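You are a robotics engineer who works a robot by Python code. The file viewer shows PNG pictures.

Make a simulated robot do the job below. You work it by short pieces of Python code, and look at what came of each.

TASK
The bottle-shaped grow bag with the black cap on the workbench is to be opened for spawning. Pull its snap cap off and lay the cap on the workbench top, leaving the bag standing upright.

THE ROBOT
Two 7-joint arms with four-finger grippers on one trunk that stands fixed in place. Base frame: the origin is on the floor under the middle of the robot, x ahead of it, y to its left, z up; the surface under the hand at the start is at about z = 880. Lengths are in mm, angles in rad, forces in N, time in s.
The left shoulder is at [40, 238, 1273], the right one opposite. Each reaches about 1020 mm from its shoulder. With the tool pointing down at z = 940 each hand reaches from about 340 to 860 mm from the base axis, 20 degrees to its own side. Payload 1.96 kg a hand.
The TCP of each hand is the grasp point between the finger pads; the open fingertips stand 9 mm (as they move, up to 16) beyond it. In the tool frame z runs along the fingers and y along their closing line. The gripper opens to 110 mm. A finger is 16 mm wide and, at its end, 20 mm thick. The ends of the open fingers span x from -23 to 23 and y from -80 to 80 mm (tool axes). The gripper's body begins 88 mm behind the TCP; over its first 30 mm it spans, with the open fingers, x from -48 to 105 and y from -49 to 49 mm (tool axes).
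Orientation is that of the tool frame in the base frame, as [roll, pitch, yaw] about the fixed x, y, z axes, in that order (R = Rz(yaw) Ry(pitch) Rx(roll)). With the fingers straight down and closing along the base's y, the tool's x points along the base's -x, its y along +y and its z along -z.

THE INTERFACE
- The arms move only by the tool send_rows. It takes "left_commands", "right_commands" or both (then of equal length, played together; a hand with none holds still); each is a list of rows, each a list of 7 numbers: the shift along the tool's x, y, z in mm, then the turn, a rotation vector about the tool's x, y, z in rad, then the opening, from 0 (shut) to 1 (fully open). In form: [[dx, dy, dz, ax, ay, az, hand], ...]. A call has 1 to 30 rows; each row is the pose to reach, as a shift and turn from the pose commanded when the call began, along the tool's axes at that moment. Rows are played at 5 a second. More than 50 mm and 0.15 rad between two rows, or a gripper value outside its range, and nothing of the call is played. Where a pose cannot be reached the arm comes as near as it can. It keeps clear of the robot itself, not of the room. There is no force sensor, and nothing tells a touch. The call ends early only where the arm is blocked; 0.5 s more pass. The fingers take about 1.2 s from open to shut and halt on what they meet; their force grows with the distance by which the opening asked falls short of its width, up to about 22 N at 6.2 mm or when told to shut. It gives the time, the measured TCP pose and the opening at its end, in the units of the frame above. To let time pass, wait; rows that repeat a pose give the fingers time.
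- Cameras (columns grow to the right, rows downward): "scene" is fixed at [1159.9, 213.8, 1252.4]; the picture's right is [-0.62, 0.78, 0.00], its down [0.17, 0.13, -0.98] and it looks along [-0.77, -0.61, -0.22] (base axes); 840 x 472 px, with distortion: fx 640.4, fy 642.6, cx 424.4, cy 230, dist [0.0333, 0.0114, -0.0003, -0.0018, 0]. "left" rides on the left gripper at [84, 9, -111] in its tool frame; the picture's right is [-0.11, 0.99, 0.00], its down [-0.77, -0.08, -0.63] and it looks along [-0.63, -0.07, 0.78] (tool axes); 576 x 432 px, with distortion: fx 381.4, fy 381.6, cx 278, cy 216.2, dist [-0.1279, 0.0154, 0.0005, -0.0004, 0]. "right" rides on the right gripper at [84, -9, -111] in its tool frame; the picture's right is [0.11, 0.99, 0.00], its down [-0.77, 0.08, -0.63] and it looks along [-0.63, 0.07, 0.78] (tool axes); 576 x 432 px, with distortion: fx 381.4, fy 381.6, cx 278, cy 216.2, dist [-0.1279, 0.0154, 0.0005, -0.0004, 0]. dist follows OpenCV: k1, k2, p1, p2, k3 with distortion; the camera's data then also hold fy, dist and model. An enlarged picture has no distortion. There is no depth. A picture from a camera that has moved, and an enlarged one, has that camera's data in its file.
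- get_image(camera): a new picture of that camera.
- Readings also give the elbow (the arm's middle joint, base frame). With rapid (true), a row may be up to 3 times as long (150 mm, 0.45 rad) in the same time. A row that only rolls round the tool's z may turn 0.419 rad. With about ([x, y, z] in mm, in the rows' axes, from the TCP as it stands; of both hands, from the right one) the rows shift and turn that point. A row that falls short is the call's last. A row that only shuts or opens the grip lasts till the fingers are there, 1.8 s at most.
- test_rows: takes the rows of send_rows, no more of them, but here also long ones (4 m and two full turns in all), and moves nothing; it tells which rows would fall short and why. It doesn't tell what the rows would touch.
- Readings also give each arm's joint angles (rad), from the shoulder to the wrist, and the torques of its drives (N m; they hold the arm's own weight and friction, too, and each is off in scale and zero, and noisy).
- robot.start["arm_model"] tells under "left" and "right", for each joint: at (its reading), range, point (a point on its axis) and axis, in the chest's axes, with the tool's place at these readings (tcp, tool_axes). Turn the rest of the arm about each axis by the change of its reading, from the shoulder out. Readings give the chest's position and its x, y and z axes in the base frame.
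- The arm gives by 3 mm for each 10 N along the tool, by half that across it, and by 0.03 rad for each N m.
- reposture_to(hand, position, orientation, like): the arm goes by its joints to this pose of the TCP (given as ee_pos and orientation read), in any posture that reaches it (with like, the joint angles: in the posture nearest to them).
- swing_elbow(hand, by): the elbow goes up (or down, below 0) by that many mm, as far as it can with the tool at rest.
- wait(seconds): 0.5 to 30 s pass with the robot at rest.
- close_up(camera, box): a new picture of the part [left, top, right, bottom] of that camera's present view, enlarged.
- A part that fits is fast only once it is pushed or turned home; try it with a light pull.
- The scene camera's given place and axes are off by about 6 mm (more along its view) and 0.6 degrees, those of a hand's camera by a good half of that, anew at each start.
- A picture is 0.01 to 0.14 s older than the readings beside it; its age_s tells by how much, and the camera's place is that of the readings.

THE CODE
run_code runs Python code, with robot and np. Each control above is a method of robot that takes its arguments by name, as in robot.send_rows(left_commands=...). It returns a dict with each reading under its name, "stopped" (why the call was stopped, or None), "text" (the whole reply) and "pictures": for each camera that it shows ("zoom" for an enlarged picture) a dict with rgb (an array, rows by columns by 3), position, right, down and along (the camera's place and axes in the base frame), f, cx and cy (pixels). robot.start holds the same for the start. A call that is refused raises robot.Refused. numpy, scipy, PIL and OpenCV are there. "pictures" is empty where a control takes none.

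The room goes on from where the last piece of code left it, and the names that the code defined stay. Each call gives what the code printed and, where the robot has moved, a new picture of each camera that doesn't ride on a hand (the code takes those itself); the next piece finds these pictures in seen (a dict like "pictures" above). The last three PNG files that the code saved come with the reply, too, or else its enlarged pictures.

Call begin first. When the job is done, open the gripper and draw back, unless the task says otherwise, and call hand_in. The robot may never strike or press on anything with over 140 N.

Request:
begin()

```text
The code runs in /workdir/runs/start0.
time_s: 0.0
left_ee_pos: [446.5, 3.4, 1167.7]
left_orientation: [-3.138, -0.001, 2.773]
left_opening: 110.2
left_joint angles: [1.887, 0.326, -1.599, 2.007, -1.843, 1.829, -2.417]
left_joint torques: [25.9, 1.21, 7.86, -2.51, -0.13, 0.14, 0.23]
left_elbow: [450.2, 348.5, 1405.3]
right_ee_pos: [436.6, -496.1, 1249.9]
right_orientation: [-3.141, -0.001, 2.771]
right_opening: 110.1
right_joint angles: [1.785, -0.229, 1.253, 1.904, -1.042, -2.325, -0.525]
right_joint torques: [33.76, -0.91, -7.53, -3.18, 0.13, -0.27, 0.15]
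right_elbow: [463.7, -166.8, 1375.6]
chest position: [0.5, -0.7, 1272.3]
chest axes: [[1.0, 0.0, 0.0], [0.0, 1.0, 0.0], [0.0, 0.0, 1.0]]
at 0 s; pictures: scene
```

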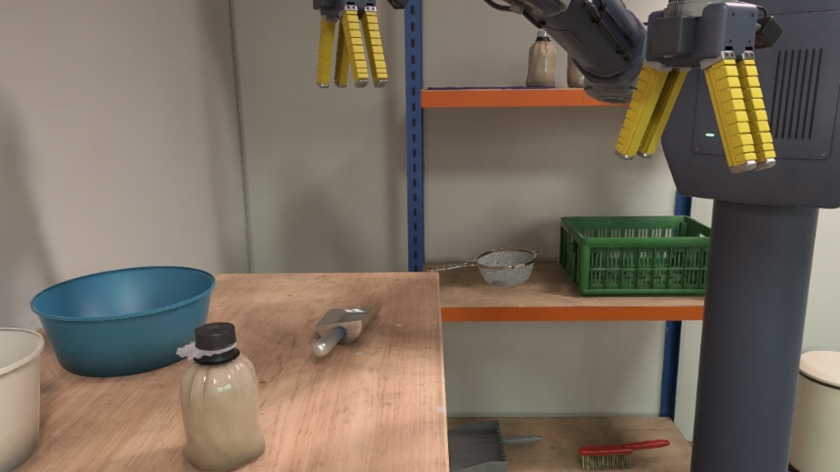

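```python
from PIL import Image
import json
def save(p,name):
    Image.fromarray(np.asarray(p['rgb']).astype('uint8')).save(name)
print(robot.start.keys())
print(robot.start['arm_model'])
for c in ['left','right']:
    r=robot.get_image(camera=c)
    p=r['pictures'][c]
    save(p,c+'.png')
    print({k:v for k,v in p.items() if k!='rgb'})
r=robot.close_up(camera='scene',box=[140,300,320,472])
save(r['pictures']['zoom'],'z.png')
print({k:v for k,v in r['pictures']['zoom'].items() if k!='rgb'})
print(r['text'])
```

```text
dict_keys(['stopped', 'text', 'time_s', 'left_ee_pos', 'left_orientation', 'left_opening', 'left_joint angles', 'left_joint torques', 'left_elbow', 'right_ee_pos', 'right_orientation', 'right_opening', 'right_joint angles', 'right_joint torques', 'right_elbow', 'chest position', 'chest axes', 'pictures', 'arm_model'])
{'left': {'at': [1.88653, 0.3269, -1.5982, 2.00783, -1.84342, 1.82876, -2.41746], 'range': [[-1.15192, 2.96706], [-0.40143, 2.56563], [-2.56563, 2.56563], [0.03491, 2.51327], [-2.86234, 2.86234], [-2.86234, 2.86234], [-3.00197, 3.00197]], 'point': [[40.0, 161.1, 0.0], [40.0, 238.3, 0.0], [159.5, 280.9, 39.0], [448.7, 349.1, 132.6], [469.5, 236.2, 136.1], [446.8, 4.2, 122.6], [446.8, 4.1, 67.6]], 'axis': [[0.0, -1.0, 0.0], [-0.3106, 0.0, 0.9505], [-0.9002, -0.3211, -0.2941], [0.3021, 0.026, -0.9529], [0.0969, 0.9936, 0.0578], [0.7689, 0.3993, 0.4994], [0.0005, 0.001, 1.0]], 'slides': [False, False, False, False, False, False, False], 'tcp': [446.7, 3.9, -105.3], 'tool_axes': [[-0.933, 0.3598, 0.0001], [0.3598, 0.933, -0.0011], [-0.0005, -0.001, -1.0]]}, 'right': {'at': [1.78582, -0.22881, 1.25332, 1.90433, -1.04144, -2.3253, -0.52534], 'range': [[-1.15192, 2.96706], [-0.40143, 2.56563], [-2.56563, 2.56563], [0.03491, 2.51327], [-2.86234, 2.86234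], [-2.86234, 2.86234], [-3.00197, 3.00197]], 'point': [[40.0, -161.1, 0.0], [40.0, -238.3, 0.0], [166.3, -208.2, 27.6], [465.8, -168.6, 103.6], [477.8, -275.8, 142.8], [436.9, -497.3, 204.4], [436.8, -497.3, 149.4]], 'axis': [[0.0, -1.0, 0.0], [0.2133, 0.0, -0.977], [0.9515, 0.2268, 0.2078], [0.2718, -0.304, -0.9131], [-0.1755, -0.9486, 0.2635], [-0.6761, -0.5411, -0.5], [-0.0001, -0.0001, -1.0]], 'slides': [False, False, False, False, False, False, False], 'tcp': [436.8, -497.3, -23.5], 'tool_axes': [[-0.9322, 0.3621, 0.0001], [0.3621, 0.9322, -0.0001], [-0.0001, -0.0001, -1.0]]}}
{'position': array([ 373. ,   42.4, 1278.7]), 'right': array([ 4.559e-01,  8.900e-01, -8.000e-04]), 'down': array([ 0.6916, -0.3537,  0.6297]), 'along': array([ 0.5602, -0.2877, -0.7768]), 'f': 381.4, 'cx': 278.0, 'cy': 216.2, 'fy': 381.6, 'dist': array([-0.1279,  0.0154,  0.0005, -0.0004,  0.    ]), 'model': 'radial', 'age_s': 0.118}
{'position': array([ 356.8, -475.7, 1361.7]), 'right': array([2.605e-01, 9.654e-01, 4.000e-04]), 'down': array([ 0.7503, -0.2028,  0.6292]), 'along': array([ 0.6074, -0.1637, -0.7773]), 'f': 381.4, 'cx': 278.0, 'cy': 216.2, 'fy': 381.6, 'dist': array([-0.1279,  0.0154,  0.0005, -0.0004,  0.    ]), 'model': 'radial', 'age_s': 0.104}
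{'position': array([1159.9,  213.8, 1252.4]), 'right': array([-0.6209,  0.7839,  0.    ]), 'down': array([ 0.17  ,  0.1346, -0.9762]), 'along': array([-0.7653, -0.6061, -0.2168]), 'f': 1782.2, 'cx': 956.0, 'cy': -192.7, 'age_s': 0.128}
2.78 times; it has an f, cx and cy of its own
at 0 s; pictures: left.png, right.png, z.png
```

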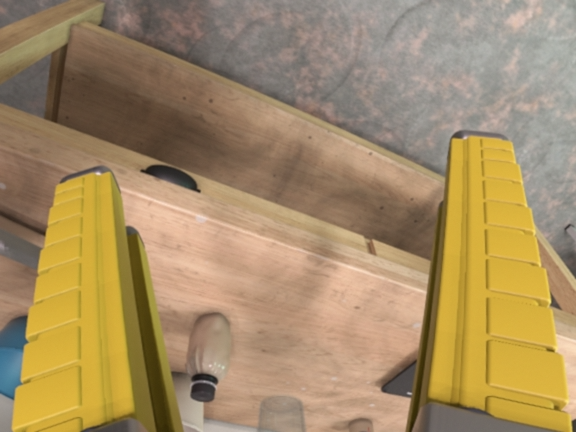

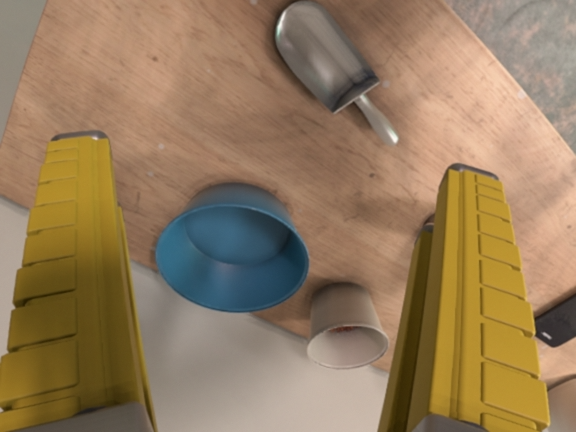

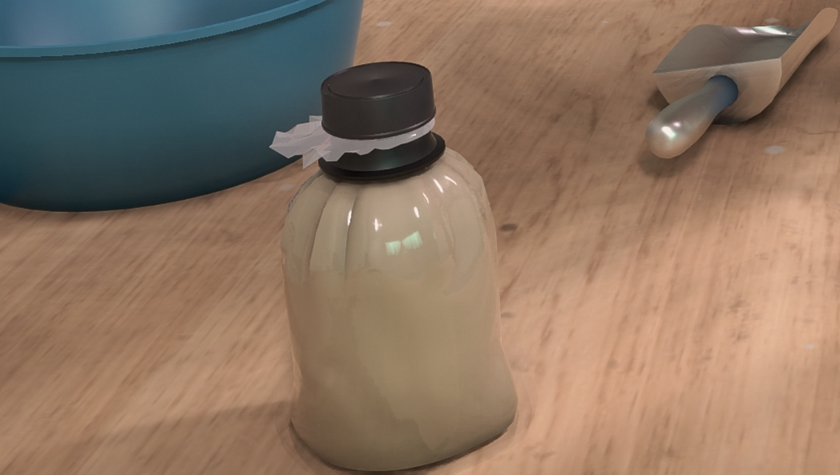

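```python
import cv2
from scipy.spatial.transform import Rotation as Rot
np.set_printoptions(precision=3,suppress=True)
def ray(p,u,v):
    f=p['f'];fy=p.get('fy',f)
    if 'dist' in p and p['dist'] is not None:
        K=np.array([[f,0,p['cx']],[0,fy,p['cy']],[0,0,1.]])
        x,y=cv2.undistortPoints(np.array([[[u,v]]],float),K,np.array(p['dist'],float))[0,0]
    else:
        x=(u-p['cx'])/f;y=(v-p['cy'])/fy
    d=np.array(p['along'])+x*np.array(p['right'])+y*np.array(p['down'])
    return np.array(p['position'],float),d/np.linalg.norm(d)
def onz(p,u,v,z):
    o,d=ray(p,u,v);return o+d*(z-o[2])/d[2]
def tri(*rays):
    A=np.zeros((3,3));b=np.zeros(3)
    for o,d in rays:
        M=np.eye(3)-np.outer(d,d);A+=M;b+=M@o
    x=np.linalg.solve(A,b)
    return x,[float(np.linalg.norm(np.cross(x-o,d))) for o,d in rays]
def proj(p,X):
    X=np.atleast_2d(X)-np.array(p['position'])
    c=np.stack([X@np.array(p['right']),X@np.array(p['down']),X@np.array(p['along'])],1)
    f=p['f'];fy=p.get('fy',f)
    K=np.array([[f,0,p['cx']],[0,fy,p['cy']],[0,0,1.]])
    return cv2.projectPoints(c,np.zeros(3),np.zeros(3),K,np.array(p.get('dist',np.zeros(5)),float))[0][:,0]
S0=robot.get_image(camera='scene')['pictures']['scene']
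L0=robot.get_image(camera='left')['pictures']['left']
R0=robot.get_image(camera='right')['pictures']['right']
print(tri(ray(S0,214,328),ray(L0,203,394)))
print(tri(ray(S0,322,347),ray(R0,392,137)))
print(onz(S0,224,470,880),onz(S0,440,272,880),onz(S0,447,470,880))
for uv in [(100,170),(400,270)]: print(onz(L0,*uv,880))
for uv in [(445,0),(575,150),(0,195),(385,368),(240,200),(345,300),(555,320)]: print(uv,onz(R0,*uv,880))
r=robot.close_up(camera='left',box=[140,300,320,432]);ZL=r['pictures']['zoom'];save(ZL,'z.png')
r=robot.close_up(camera='scene',box=[170,310,270,380]);ZS=r['pictures']['zoom'];save(ZS,'z2.png')
```

```text
(array([ 820.205, -315.954, 1018.308]), [4.105867729957698, 4.1058677299574295])
(array([ 616.009, -390.875,  915.077]), [0.08667884740515, 0.0866788474050208])
[ 831.298 -300.892  880.   ] [ 138.905 -553.554  880.   ] [ 694.842 -125.534  880.   ]
[ 491.593 -270.823  880.   ]
[841.702  13.965 880.   ]
(445, 0) [ 469.693 -303.255  880.   ]
(575, 150) [725.683 -98.981 880.   ]
(0, 195) [  567.921 -1013.36    880.   ]
(385, 368) [1276.525 -445.347  880.   ]
(240, 200) [ 685.986 -626.303  880.   ]
(345, 300) [ 976.286 -503.895  880.   ]
(555, 320) [1202.625  -33.44   880.   ]
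at 0 s; pictures: z.png, z2.png
```

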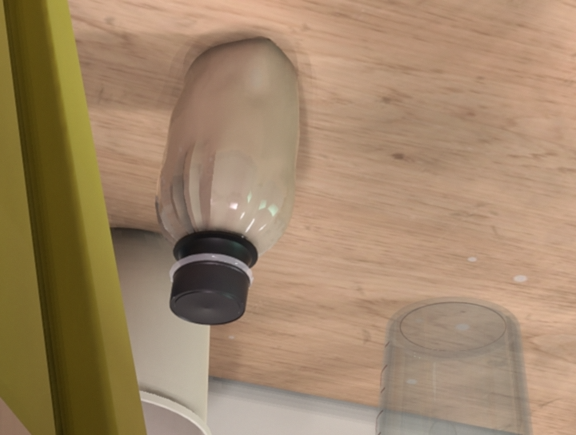

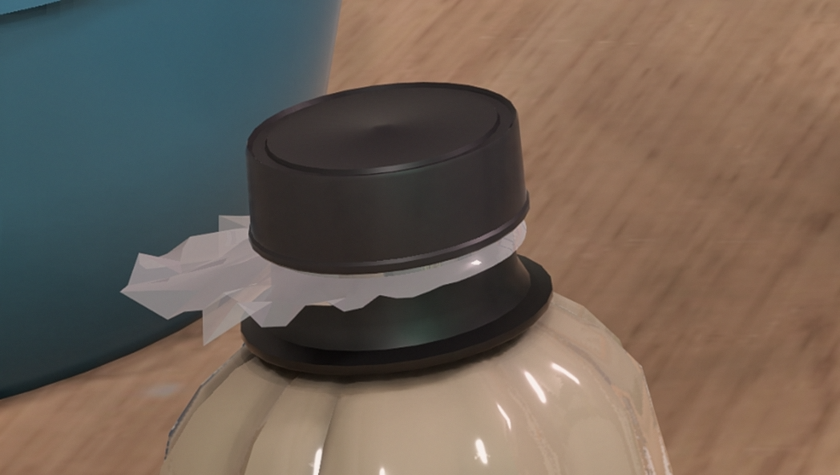

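```python
st=dict(robot.start)
def Rm(o): return Rot.from_euler('xyz',o).as_matrix()
def meas(h): return np.array(st[h+'_ee_pos'],float),Rm(st[h+'_orientation'])
cmd={h:list(meas(h))+[1.0] for h in ['left','right']}
def upd(r):
    for k,v in r.items():
        if k!='pictures': st[k]=v
def show(hs=('left','right')):
    print('t',st['time_s'],'stopped',st.get('stopped'))
    for h in hs:
        P,R=meas(h)
        print(h,P,'rpy',st[h+'_orientation'],'open',st[h+'_opening'],'err',P-cmd[h][0],'rot',Rot.from_matrix(R@cmd[h][1].T).as_rotvec())
        print('   q',st[h+'_joint angles'],'tau',st[h+'_joint torques'],'elbow',st[h+'_elbow'])
def mkrows(h,P,R,g,n):
    P0,R0_,g0=cmd[h]
    d=R0_.T@(P-P0);a=Rot.from_matrix(R0_.T@R).as_rotvec()
    return [[*map(float,d*(i+1)/n),*map(float,a*(i+1)/n),float(g)] for i in range(n)]
def nrows(h,P,R,step,astep):
    P0,R0_,g0=cmd[h]
    return max(1,int(np.ceil(np.linalg.norm(P-P0)/step)),int(np.ceil(Rot.from_matrix(R0_.T@R).magnitude()/astep)))
def move(h,P=None,R=None,g=None,step=30,astep=0.1,hold=0):
    P=cmd[h][0] if P is None else np.array(P,float);R=cmd[h][1] if R is None else R;g=cmd[h][2] if g is None else g
    n=nrows(h,P,R,step,astep)
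    assert n+hold<=30,n
    rows=mkrows(h,P,R,g,n);rows+=[rows[-1]]*hold
    r=robot.send_rows(**{h+'_commands':rows});upd(r)
    if r['stopped']:
        print('STOPPED',r['text']);cmd[h]=list(meas(h))+[g]
    else: cmd[h]=[P,R,g]
    return r
def test(h,P,R,n=10):
    r=robot.test_rows(**{h+'_commands':mkrows(h,np.array(P,float),R,cmd[h][2],n)})
    return r['text']
def frame(az,el,up=True):
    # tool z at azimuth az (deg), el deg below horizontal; up: camera side (tool x) upward/forward
    a,e=np.radians(az),np.radians(el)
    z=np.array([np.cos(a)*np.cos(e),np.sin(a)*np.cos(e),-np.sin(e)])
    x=np.array([np.cos(a)*np.sin(e),np.sin(a)*np.sin(e),np.cos(e)])*(1 if up else -1)
    return np.stack([x,np.cross(z,x),z],1)
def pic(c,name=None):
    p=robot.get_image(camera=c)['pictures'][c]
    if name: save(p,name)
    return p
def zoom(c,box,name=None):
    p=robot.close_up(camera=c,box=[int(b) for b in box])['pictures']['zoom']
    if name: save(p,name)
    return p
Rt=frame(0,90,False)
print(test('right',[650,-330,1170],Rt))
r=move('right',[650,-330,1170],Rt);print(r['text']);show()
R1=pic('right','r.png')
```

```text
every row is in reach
time_s: 4.0
left_ee_pos: [446.2, 3.2, 1167.9]
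left_orientation: [-3.14, -0.001, 2.773]
left_opening: 110.2
left_joint angles: [1.887, 0.326, -1.599, 2.007, -1.843, 1.829, -2.417]
left_joint torques: [25.53, 1.19, 7.65, -2.77, -0.16, 0.11, 0.18]
left_elbow: [450.2, 348.5, 1405.3]
right_ee_pos: [649.3, -331.8, 1170.2]
right_orientation: [3.14, 0.003, 3.139]
right_opening: 110.1
right_joint angles: [2.178, -0.34, 2.295, 1.475, -1.813, -1.442, -0.382]
right_joint torques: [37.7, 1.75, -5.29, -6.33, 0.25, -0.28, 0.13]
right_elbow: [402.8, -114.9, 1494.2]
right joints allow a turn about the tool's z of: [1.047, -2.618]
chest position: [0.2, -0.8, 1272.3]
chest axes: [[1.0, 0.0, 0.0003], [0.0, 1.0, 0.0001], [-0.0003, -0.0001, 1.0]]
t 4.0 stopped None
left [ 446.2    3.2 1167.9] rpy [-3.14, -0.001, 2.773] open 110.2 err [-0.3 -0.2  0.2] rot [ 0.002 -0.001 -0.   ]
   q [1.887, 0.326, -1.599, 2.007, -1.843, 1.829, -2.417] tau [25.53, 1.19, 7.65, -2.77, -0.16, 0.11, 0.18] elbow [450.2, 348.5, 1405.3]
right [ 649.3 -331.8 1170.2] rpy [3.14, 0.003, 3.139] open 110.1 err [-0.7 -1.8  0.2] rot [ 0.002 -0.003 -0.003]
   q [2.178, -0.34, 2.295, 1.475, -1.813, -1.442, -0.382] tau [37.7, 1.75, -5.29, -6.33, 0.25, -0.28, 0.13] elbow [402.8, -114.9, 1494.2]
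at 4 s; pictures: scene, r.png
```

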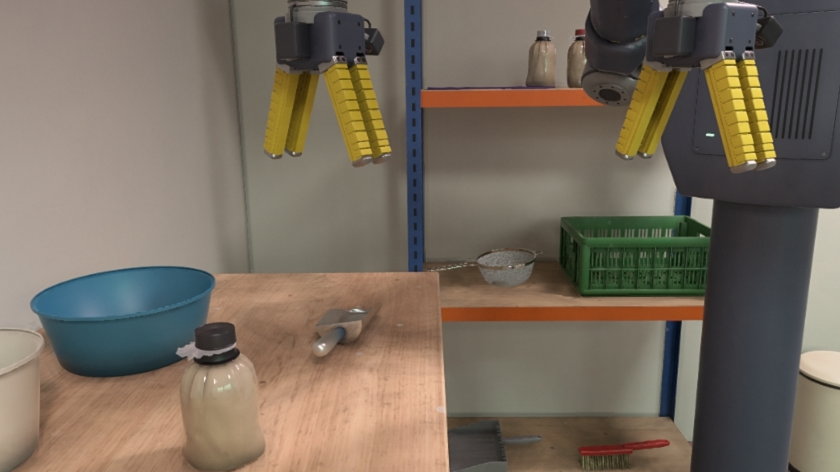

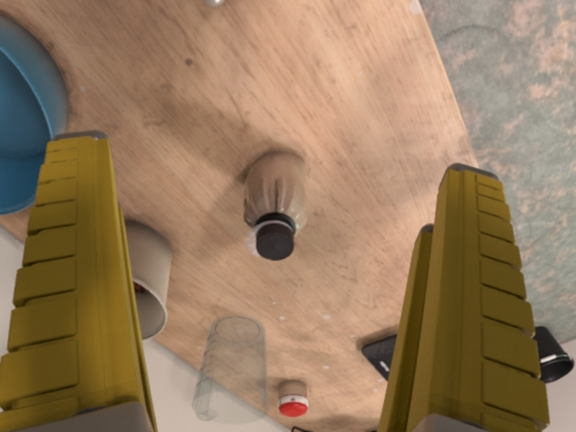

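```python
Z1=zoom('right',[215,140,335,275],'z1.png')
print(tri(ray(S0,215.5,328.7),ray(R1,275,244),ray(L0,203,394)))
print(test('right',[720,-330,1100],Rt))
r=move('right',[720,-330,1100],Rt);show(['right'])
R2=pic('right','r.png')
c=proj(R2,[820,-316,980])[0];print(c)
Z2=zoom('right',[c[0]-90,c[1]-90,c[0]+90,c[1]+90],'z2.png')
```

```text
(array([ 817.714, -315.775, 1016.809]), [4.628210790618682, 3.158035982848062, 3.0794354469992027])
every row is in reach
t 5.2 stopped None
right [ 720.  -331.5 1100.4] rpy [3.139, 0.001, 3.137] open 110.1 err [ 0.  -1.5  0.4] rot [ 0.003 -0.001 -0.005]
   q [1.988, -0.258, 2.293, 1.196, -1.789, -1.443, -0.253] tau [42.78, -0.8, -5.6, -6.31, 0.29, -0.25, 0.12] elbow [447.2, -150.2, 1428.2]
[283.574 213.074]
at 5 s; pictures: scene, z1.png, r.png, z2.png
```

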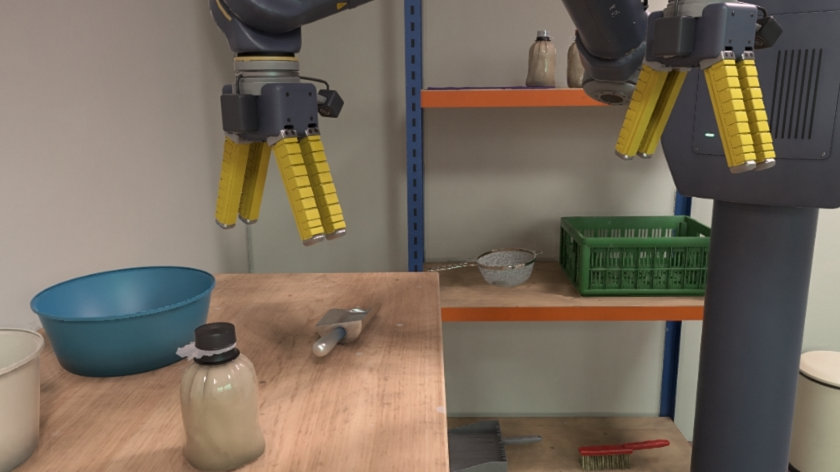

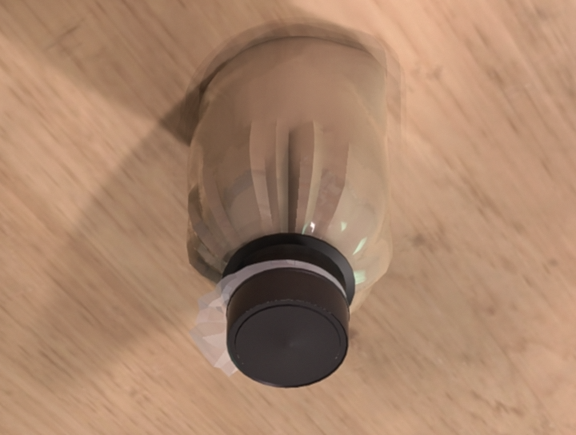

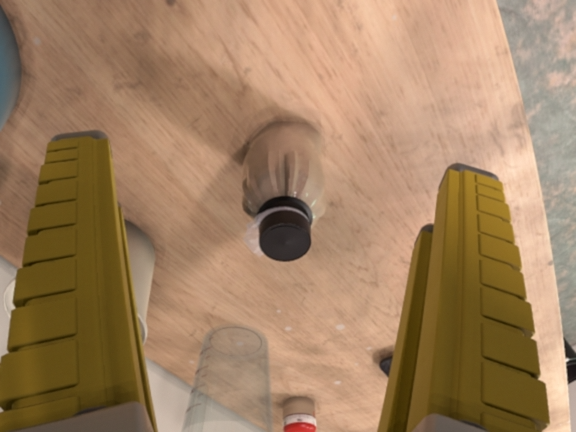

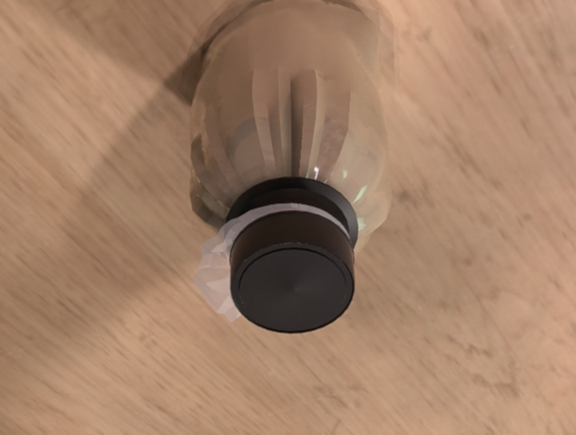

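```python
r=move('right',[700,-230,1100],frame(-25,90,False));
R3=pic('right','r3.png')
c=proj(R3,[818,-316,980])[0]
Z3=zoom('right',[c[0]-90,c[1]-90,c[0]+90,c[1]+90],'z3.png')
r=move('right',[730,-420,1100],frame(35,90,False));show(['right'])
R4=pic('right','r4.png')
c=proj(R4,[818,-316,980])[0]
Z4=zoom('right',[c[0]-90,c[1]-90,c[0]+90,c[1]+90],'z4.png')
Image.fromarray(np.hstack([R3['rgb'],R4['rgb']])).save('r34.png')
save(Z3,'z3.png');save(Z4,'z4.png')
```

```text
t 9.8 stopped None
right [ 730.2 -421.2 1100.7] rpy [-3.138, 0.001, -2.526] open 110.1 err [ 0.2 -1.2  0.7] rot [-0.002 -0.003  0.005]
   q [1.922, -0.106, 2.203, 1.044, -1.747, -1.527, -0.897] tau [43.91, -1.67, -4.85, -5.86, 0.12, -0.16, 0.12] elbow [462.9, -219.0, 1407.5]
at 10 s; pictures: scene, r34.png, z3.png, z4.png
```

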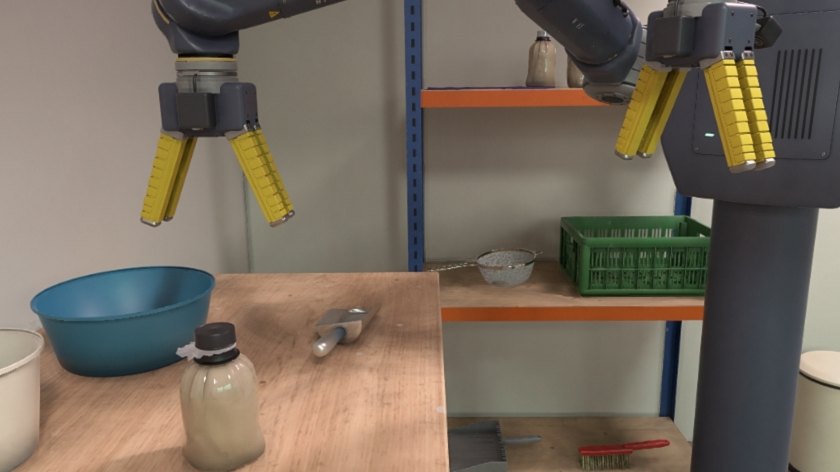

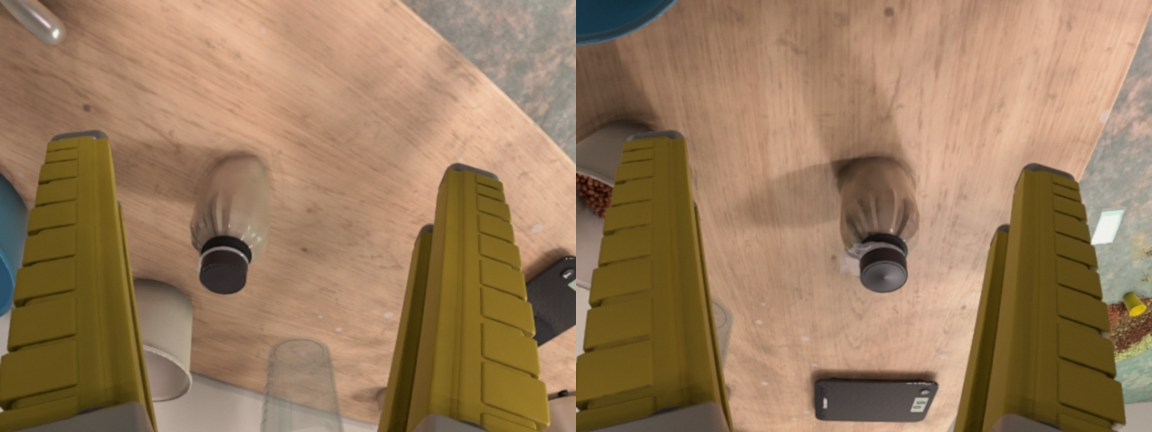

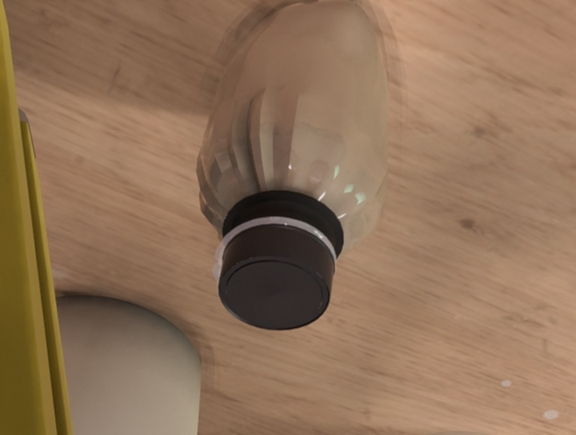

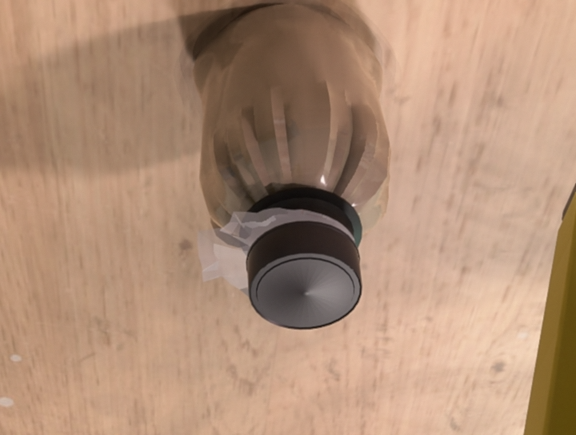

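```python
rs=[ray(Z1,288,345),ray(Z2,293,289),ray(Z3,275,292),ray(Z4,306,292)]
C,e=tri(*rs);print(C,e)
print(tri(*rs,ray(ZS,384,129),ray(ZL,208,305)))
print('knot',tri(ray(R1,189,62),ray(R2,170,2),ray(R3,87,107),ray(R4,313,12)))
print('spot',tri(ray(R1,326,317),ray(R2,340,327),ray(R3,388,316),ray(R4,183,322)))
print('spot',tri(ray(Z3,550,414),ray(Z4,6,401)),tri(ray(Z3,506,383),ray(Z4,16,358)))
# profile from scene
def onplane(p,u,v,C):
    o,d=ray(p,u,v);n=(C-o)*[1,1,0];n/=np.linalg.norm(n)
    return o+d*((C-o)@n)/(d@n)
Cs=onplane(ZS,384,129,C);print('scene cap',Cs)
for nm,a,b in [('captop',(247,152),(518,112)),('capbot',(248,240),(529,203)),('flange',(241,325),(552,283))]:
    A=onplane(ZS,*a,C);B=onplane(ZS,*b,C);print(nm,(A+B)/2-Cs+C,np.linalg.norm(A-B),B[2]-A[2])
ZB=zoom('scene',[140,300,320,472])
for nm,a,b in [('shoulder',(287,215),(485,185)),('mid',(283,270),(497,240)),('mid2',(293,350),(501,320)),('base',(291,425),(517,398))]:
    A=onplane(ZB,*a,C);B=onplane(ZB,*b,C);print(nm,(A+B)/2-Cs+C,np.linalg.norm(A-B),B[2]-A[2])
```

```text
[ 813.349 -315.898 1020.01 ] [0.8282615737228721, 0.5699661585068853, 0.27864311098543665, 1.2795333107909554]
(array([ 816.661, -315.769, 1018.312]), [0.4192221709523986, 0.7694195518715462, 1.6837090920459636, 3.361083331257517, 4.428840436974811, 3.083540638471855])
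knot (array([ 691.255, -417.29 ,  888.217]), [0.12740062992345583, 1.9064357150024578, 0.5655013509060777, 1.4297132244345245])
spot (array([1228.478, -185.444,  793.628]), [19.71759905217903, 24.956650578539605, 16.043625269666414, 29.349552260388446])
spot (array([1098.58 , -275.815,  889.978]), [0.8268224223296741, 0.8268224223299734]) (array([1060.217, -293.472,  889.697]), [0.7236943985765015, 0.7236943985765122])
scene cap [ 818.866 -319.508 1019.882]
captop [ 813.407 -315.936 1019.583] 37.69170914679649 1.5347612016603307
capbot [ 813.475 -315.981 1005.726] 39.19077905394308 0.6514803942907292
flange [ 813.228 -315.819  992.794] 43.58629719656045 0.6182710116885346
shoulder [ 812.742 -315.502  974.122] 68.52170661527349 1.619335210435338
mid [ 812.685 -315.464  952.533] 74.51435363668705 0.05701937188041484
mid2 [ 812.407 -315.282  920.506] 73.2486681569224 -0.7213279572590636
base [ 811.907 -314.955  889.174] 80.41324637139802 -4.263403038599677
at 10 s; pictures: 027_zoom.png
```

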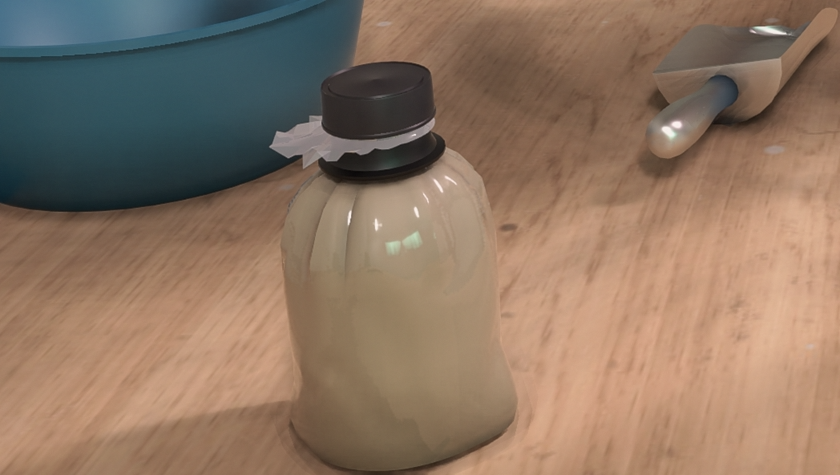

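```python
from scipy.optimize import least_squares
AM=robot.start['arm_model'];CH=np.array([0.3,-0.7,1272.3])
def fk(h,q,pts=False):
    m=AM[h];R=np.eye(3);t=np.zeros(3);P=[]
    for i in range(7):
        a=np.array(m['axis'][i]);a=a/np.linalg.norm(a);p=np.array(m['point'][i])
        P.append(R@p+t+CH)
        Ri=Rot.from_rotvec(a*(q[i]-m['at'][i])).as_matrix()
        t=t+R@(p-Ri@p);R=R@Ri
    out=R@np.array(m['tcp'])+t+CH,R@np.array(m['tool_axes']).T
    return (out+(np.array(P),)) if pts else out
print(fk('right',st['right_joint angles']),meas('right'))
def ik(h,P,R,n=30,seed=0):
    rg=np.array(AM[h]['range']);rs=np.random.RandomState(seed);out=[]
    def f(q):
        p,r=fk(h,q);return np.r_[(p-P)/200,Rot.from_matrix(r@R.T).as_rotvec()]
    for i in range(n):
        s=least_squares(f,rs.uniform(rg[:,0],rg[:,1]),bounds=(rg[:,0],rg[:,1]),max_nfev=60)
        if s.cost<1e-6: out.append(s.x)
    return out
B=np.array([815,-316,0.])
for el in [10,15,20,25]:
    for dd in [0,40]:
        P=B+[0,0,948]-dd*frame(-35.5,0)[:,2]
        print(el,dd,test('left',P,frame(-35.5,el),20))
for az,up in [(-35,False),(0,False),(55,False),(-35,True),(-60,True)]:
    print(az,up,test('right',B+[0,0,1012],frame(az,90,up),20))
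```

```text
(array([ 730.368, -422.212, 1099.911]), array([[-0.818, -0.575,  0.001],
       [-0.575,  0.818, -0.   ],
       [-0.001, -0.001, -1.   ]])) (array([ 730.2, -421.2, 1100.7]), array([[-0.816, -0.577,  0.003],
       [-0.577,  0.816, -0.002],
       [-0.001, -0.004, -1.   ]]))
10 0 every row is in reach
10 40 every row is in reach
15 0 every row is in reach
15 40 every row is in reach
20 0 every row is in reach
20 40 every row is in reach
25 0 every row is in reach
25 40 every row is in reach
-35 False every row is in reach
0 False every row is in reach
55 False every row is in reach
-35 True every row is in reach
-60 True every row is in reach
at 10 s; pictures: scene
```

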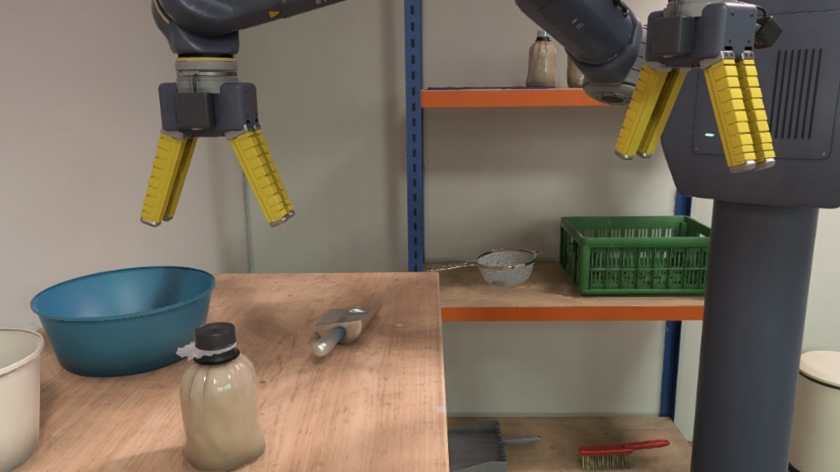

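```python
RL=frame(-35.5,14)
for dd in [5,10,15]:
    print(dd,test('left',B+[0,0,945]+dd*frame(-35.5,0)[:,2],RL,20))
Pp=B+[0,0,1080]-230*frame(-35.5,0)[:,2]
print(Pp,test('left',Pp,RL,28),Rot.from_matrix(cmd['left'][1].T@RL).as_rotvec())
r=move('left',Pp,RL,astep=0.12);print(r['text']);show(['left'])
L1=pic('left','l.png');R5=pic('right','r.png')
```

```text
5 every row is in reach
10 left hand would fall short: row 20 (row 20: joint 2 at its end (1 is at the shoulder); short by 6.0 mm and 0.035 rad; no clear posture reaches the last pose from here)
15 left hand would fall short: row 20 (row 20: joint 2 at its end (1 is at the shoulder); short by 10.0 mm and 0.052 rad; no clear posture reaches the last pose from here)
[ 627.753 -182.438 1080.   ] every row is in reach [ 1.806  0.224 -2.311]
time_s: 16.4
left_ee_pos: [628.1, -181.1, 1080.4]
left_orientation: [3.134, -1.325, -0.606]
left_opening: 110.2
left_joint angles: [1.689, 0.073, -2.094, 1.89, 0.351, -1.314, -0.731]
left_joint torques: [27.97, 1.34, 7.93, 0.55, -1.32, -0.77, 0.22]
left_elbow: [481.8, 244.6, 1308.5]
right_ee_pos: [730.2, -421.3, 1100.5]
right_orientation: [-3.139, 0.0, -2.528]
right_opening: 110.1
right_joint angles: [1.922, -0.108, 2.203, 1.045, -1.747, -1.525, -0.897]
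right_joint torques: [43.52, -1.8, -4.66, -6.27, 0.1, -0.21, 0.09]
right_elbow: [465.3, -215.9, 1406.8]
left joints allow a turn about the tool's z of: [2.967, -3.84]
chest position: [0.5, -0.7, 1272.3]
chest axes: [[1.0, 0.0001, 0.0], [-0.0001, 1.0, 0.0], [0.0, 0.0, 1.0]]
t 16.4 stopped None
left [ 628.1 -181.1 1080.4] rpy [3.134, -1.325, -0.606] open 110.2 err [0.347 1.338 0.4  ] rot [-0.001  0.002  0.006]
   q [1.689, 0.073, -2.094, 1.89, 0.351, -1.314, -0.731] tau [27.97, 1.34, 7.93, 0.55, -1.32, -0.77, 0.22] elbow [481.8, 244.6, 1308.5]
at 16 s; pictures: scene, l.png, r.png
```

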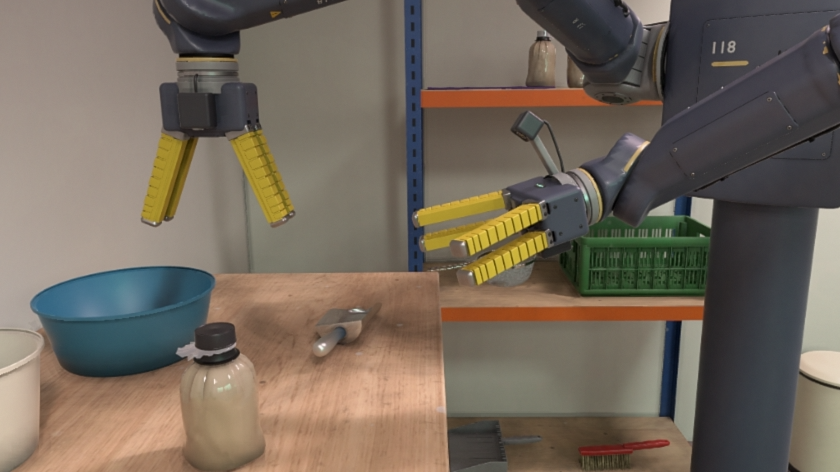

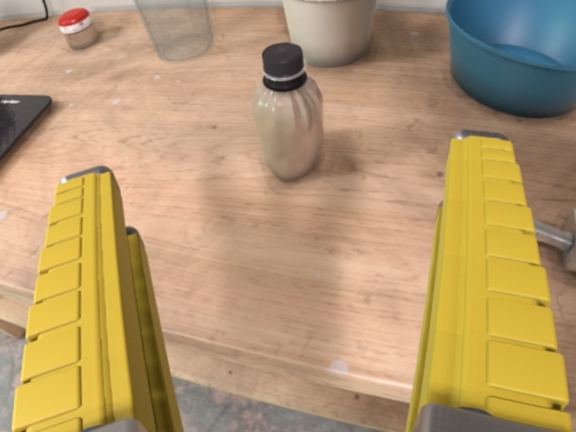

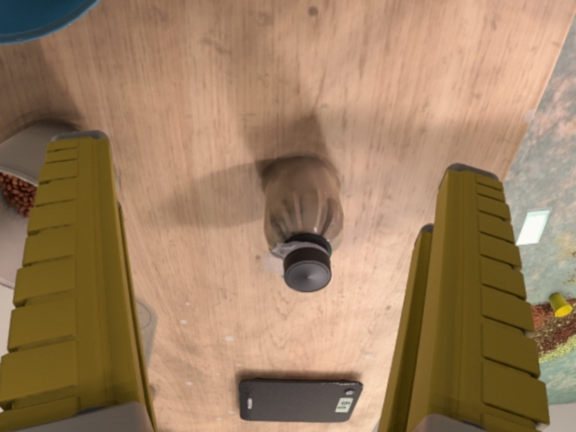

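```python
print(tri(ray(L1,282,51),*rs))
for az in [-35,-42,-50,-58]:
  for el in [12,18]:
    ok=None
    for dd in [0,5,10,15,20,30]:
        t=test('left',B+[0,0,945]+dd*frame(az,0)[:,2],frame(az,el),10)
        if 'every row' in t: ok=dd
        else: break
    print(az,el,ok,t[:150])
```

```text
(array([ 814.575, -315.545, 1016.804]), [5.216862858038298, 2.1549949446915138, 1.8159934212148685, 1.8228120354607367, 1.52859000280524])
-35 12 5 left hand would fall short: row 10 (row 10: joint 2 at its end (1 is at the shoulder); short by 7.0 mm and 0.0 rad; no clear posture reaches the last 
-35 18 5 left hand would fall short: row 10 (row 10: joint 2 at its end (1 is at the shoulder); short by 6.0 mm and 0.0 rad; no clear posture reaches the last 
-42 12 0 left hand would fall short: row 10 (row 10: joint 2 at its end (1 is at the shoulder); short by 3.0 mm and 0.0 rad; another posture of the arm reaches
-42 18 5 left hand would fall short: row 10 (row 10: joint 2 at its end (1 is at the shoulder); short by 5.0 mm and 0.0 rad; no clear posture reaches the last 
-50 12 0 left hand would fall short: row 10 (row 10: joint 2 at its end (1 is at the shoulder); short by 7.0 mm and 0.0 rad; no clear posture reaches the last 
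-50 18 0 left hand would fall short: row 10 (row 10: joint 2 at its end (1 is at the shoulder); short by 4.0 mm and 0.0 rad; no clear posture reaches the last 
-58 12 None left hand would fall short: row 10 (row 10: joint 2 at its end (1 is at the shoulder); short by 13.0 mm and 0.017 rad; no clear posture reaches the la
-58 18 None left hand would fall short: row 10 (row 10: joint 2 at its end (1 is at the shoulder); short by 10.0 mm and 0.017 rad; no clear posture reaches the la
at 16 s; pictures: scene
```

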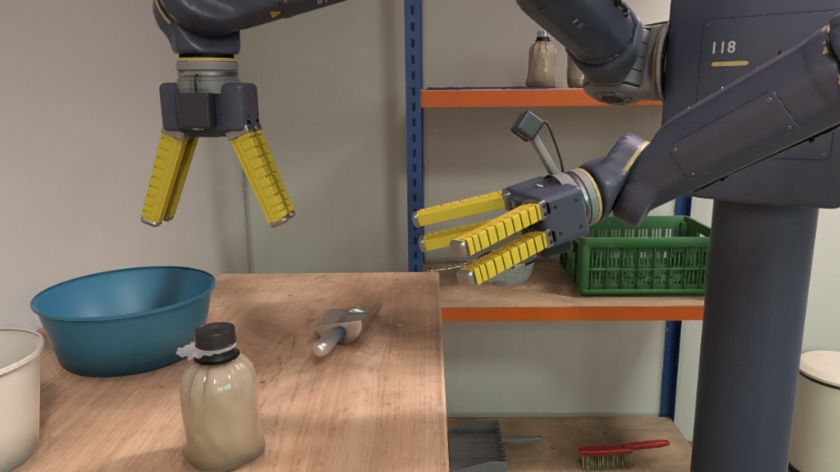

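```python
RR=frame(-38,90,True)
print(test('right',[815,-316,1110],RR,20))
r=move('right',[815,-316,1110],RR);print(r['text'].split('\n')[-4:]);show(['right'])
RL=frame(-38,16);aL=frame(-38,0)[:,2]
r=move('left',B+[0,0,965]-100*aL,RL,step=20);show(['left'])
L2=pic('left','l.png');R6=pic('right','r.png')
```

```text
every row is in reach
['right_elbow: [478.9, -239.8, 1339.5]', "right joints allow a turn about the tool's z of: [5.236, -0.698]", 'chest position: [0.5, -0.7, 1272.3]', 'chest axes: [[1.0, 0.0, 0.0], [0.0, 1.0, 0.0], [0.0, 0.0, 1.0]]']
t 20.6 stopped None
right [ 814.6 -317.4 1110.7] rpy [3.139, -0.006, -0.661] open 110.1 err [-0.4 -1.4  0.7] rot [-0.006 -0.003  0.002]
   q [1.763, -0.063, 2.154, 0.447, -1.597, -1.822, -2.215] tau [48.05, 0.04, -1.62, -5.95, 0.23, -0.22, 0.06] elbow [478.9, -239.8, 1339.5]
t 22.9 stopped None
left [ 737.5 -254.4  965. ] rpy [-3.132, -1.291, -0.671] open 110.2 err [1.301 0.034 0.   ] rot [ 0.002 -0.001  0.001]
   q [1.47, -0.119, -2.154, 1.239, 0.044, -0.81, -0.796] tau [31.02, -0.9, 6.49, -1.09, -0.86, -0.76, 0.12] elbow [471.3, 157.6, 1210.6]
at 23 s; pictures: scene, l.png, r.png
```

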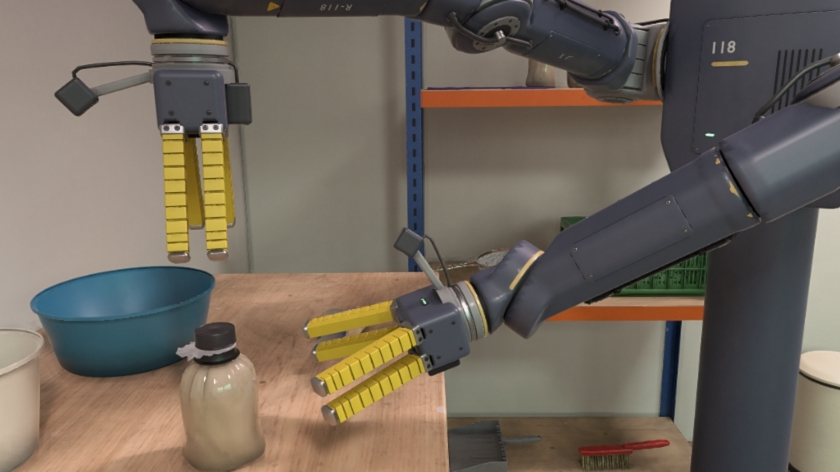

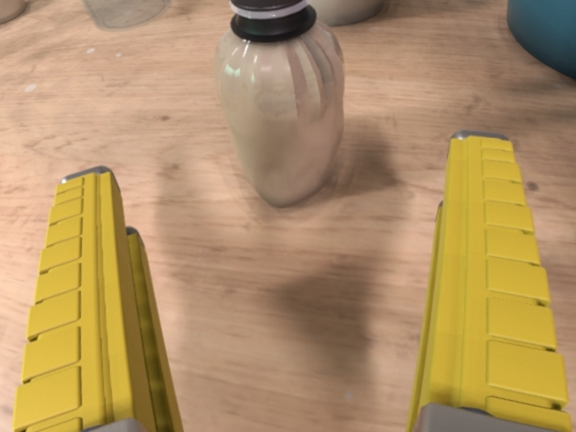

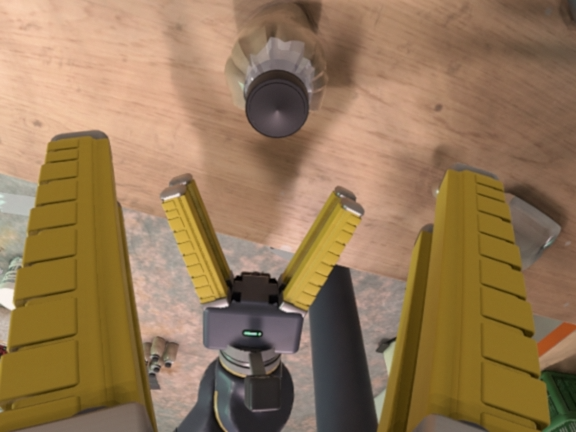

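```python
Z6=zoom('right',[200,0,360,160],'z6.png')
ZK=zoom('right',[398,67,478,147],'zk.png')
print(proj(Z6,[814,-316,1019]),proj(R6,[691,-417,888]))
S1=zoom('scene',[130,220,410,472],'s1.png')
```

```text
[[281.516 306.587]] [[438.007 108.22 ]]
at 23 s; pictures: z6.png, zk.png, s1.png
```

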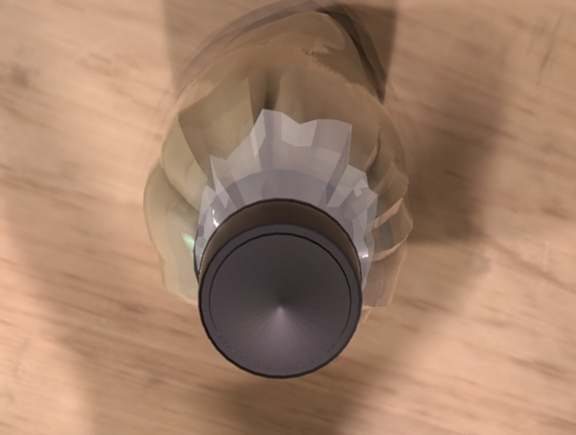

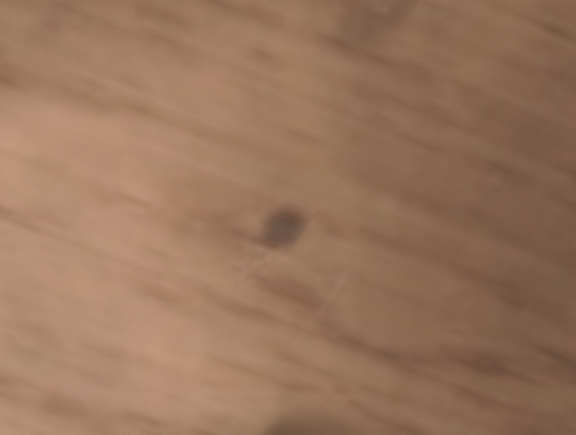

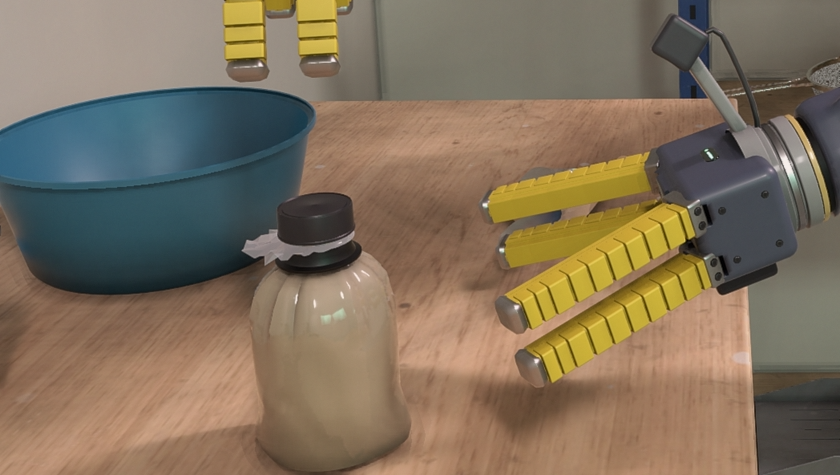

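```python
capobs=[(Z1,288,345),(Z2,293,289),(Z3,275,292),(Z4,306,292),(Z6,280,304)]
knotobs=[(R1,189,62),(R2,170,2),(R3,87,107),(R4,313,12),(ZK,284,228)]
def adj(p,x):
    M=np.stack([p['right'],p['down'],p['along']],1)
    q=dict(p);q['position']=np.array(p['position'])+M@x[:3]
    M2=M@Rot.from_rotvec(x[3:6]).as_matrix()
    q['right'],q['down'],q['along']=M2.T
    return q
def res(x):
    out=[x[:3]/2.5,x[3:6]/0.005]
    for obs,X,s in [(capobs,x[6:9],0.7),(knotobs,x[9:12],1.2)]:
        for p,u,v in obs:
            o,d=ray(adj(p,x),u,v);out.append(np.cross(X-o,d)/s)
    return np.concatenate(out)
s=least_squares(res,np.r_[np.zeros(6),814,-316,1019,691,-417,888]);print(s.x,s.cost);camR=s.x[:6]
print(np.sqrt(np.diag(np.linalg.inv(s.jac.T@s.jac))))
C=s.x[6:9];B=np.array([C[0],C[1],0])
r=move('left',B+[0,0,947]-45*aL,RL,step=15);show(['left'])
print(test('left',B+[0,0,945]+3*aL,RL,5))
R7=pic('right','r.png');L3=pic('left','l.png')
```

```text
[   0.171    0.592    0.464    0.002   -0.002    0.002  814.084 -316.124
 1019.357  691.103 -417.224  888.304] 5.1157556043873225
[1.002 1.835 2.106 0.004 0.003 0.004 0.522 0.475 2.977 0.99  1.091 3.866]
t 24.2 stopped None
left [ 779.4 -287.3  946.3] rpy [-3.133, -1.291, -0.671] open 110.2 err [ 0.777  1.12  -0.7  ] rot [ 0.002 -0.001  0.   ]
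   q [1.372, -0.23, -2.114, 0.908, -0.061, -0.585, -0.864] tau [32.11, -3.16, 4.95, -2.1, -0.51, -0.66, 0.29] elbow [451.6, 110.6, 1173.4]
every row is in reach
at 24 s; pictures: scene, r.png, l.png
```

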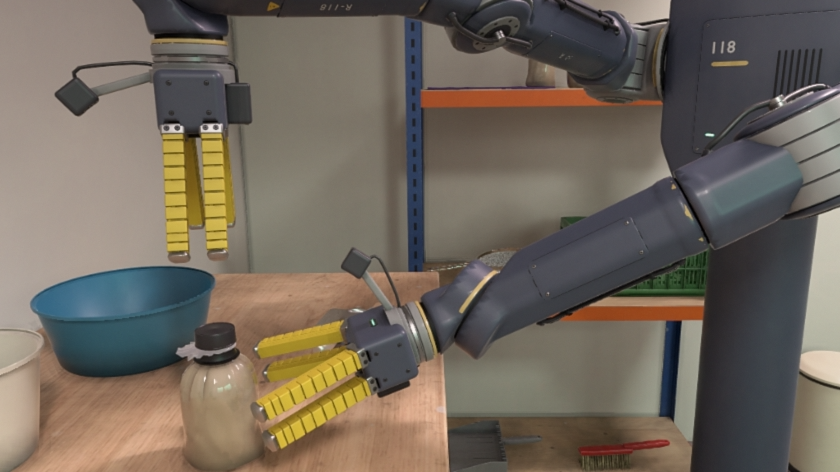

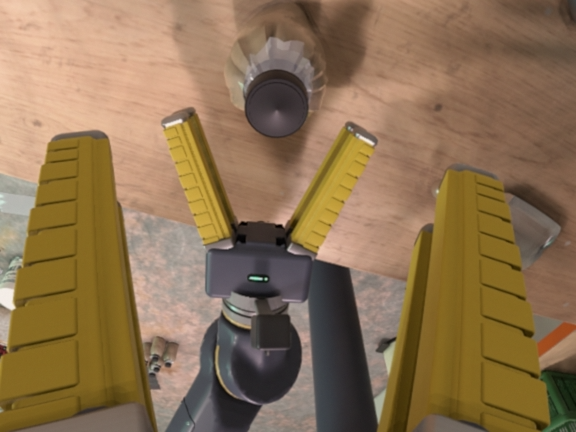

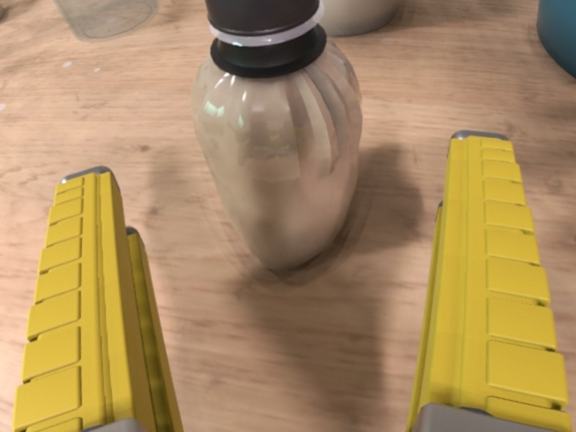

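```python
r=move('left',B+[0,0,944]+2*aL,RL,step=10,hold=1);show(['left'])
R8=pic('right','r.png');L4=pic('left','l.png')
```

```text
t 25.9 stopped None
left [ 815.8 -316.4  942.6] rpy [-3.133, -1.291, -0.671] open 110.2 err [ 0.14   0.956 -1.4  ] rot [ 0.002 -0.001  0.   ]
   q [1.258, -0.403, -2.059, 0.429, -0.298, -0.264, -0.866] tau [30.75, -6.23, 0.64, -2.19, -0.33, -0.73, 0.18] elbow [413.7, 37.8, 1137.8]
at 26 s; pictures: scene, r.png, l.png
```

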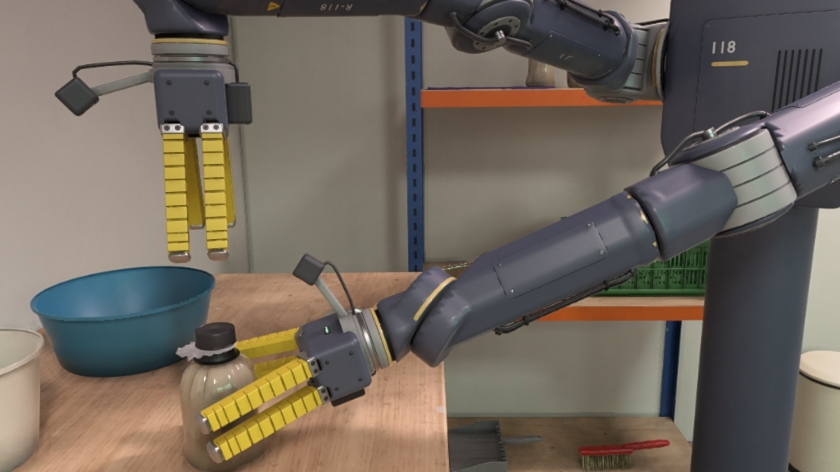

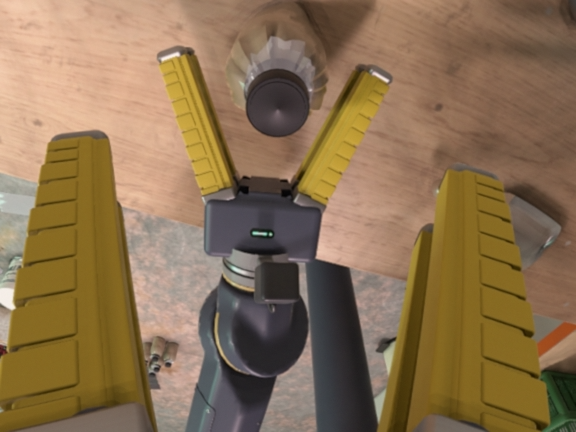

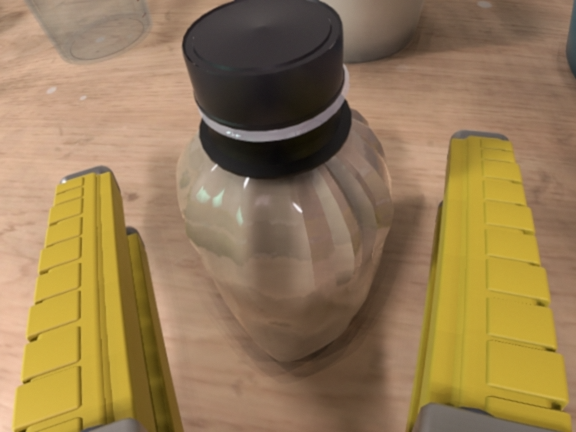

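```python
for g in [0.78,0.72,0.66,0.60,0.54]:
    r=move('left',g=g,hold=1);print(g*110,st['left_opening'])
show(['left'])
R9=pic('right','r.png');L5=pic('left','l.png');S2=zoom('scene',[130,220,410,472],'s1.png')
```

```text
85.8 86.5
79.2 80.9
72.60000000000001 73.5
66.0 67.5
59.400000000000006 62.4
t 31.4 stopped None
left [ 815.8 -316.   942.6] rpy [-3.141, -1.292, -0.661] open 62.4 err [ 0.14   1.356 -1.4  ] rot [-0.    -0.     0.003]
   q [1.258, -0.403, -2.059, 0.431, -0.291, -0.265, -0.867] tau [31.53, -6.47, 1.12, -1.72, -0.49, -0.61, 0.19] elbow [413.7, 37.8, 1137.8]
at 31 s; pictures: scene, r.png, l.png, s1.png
```

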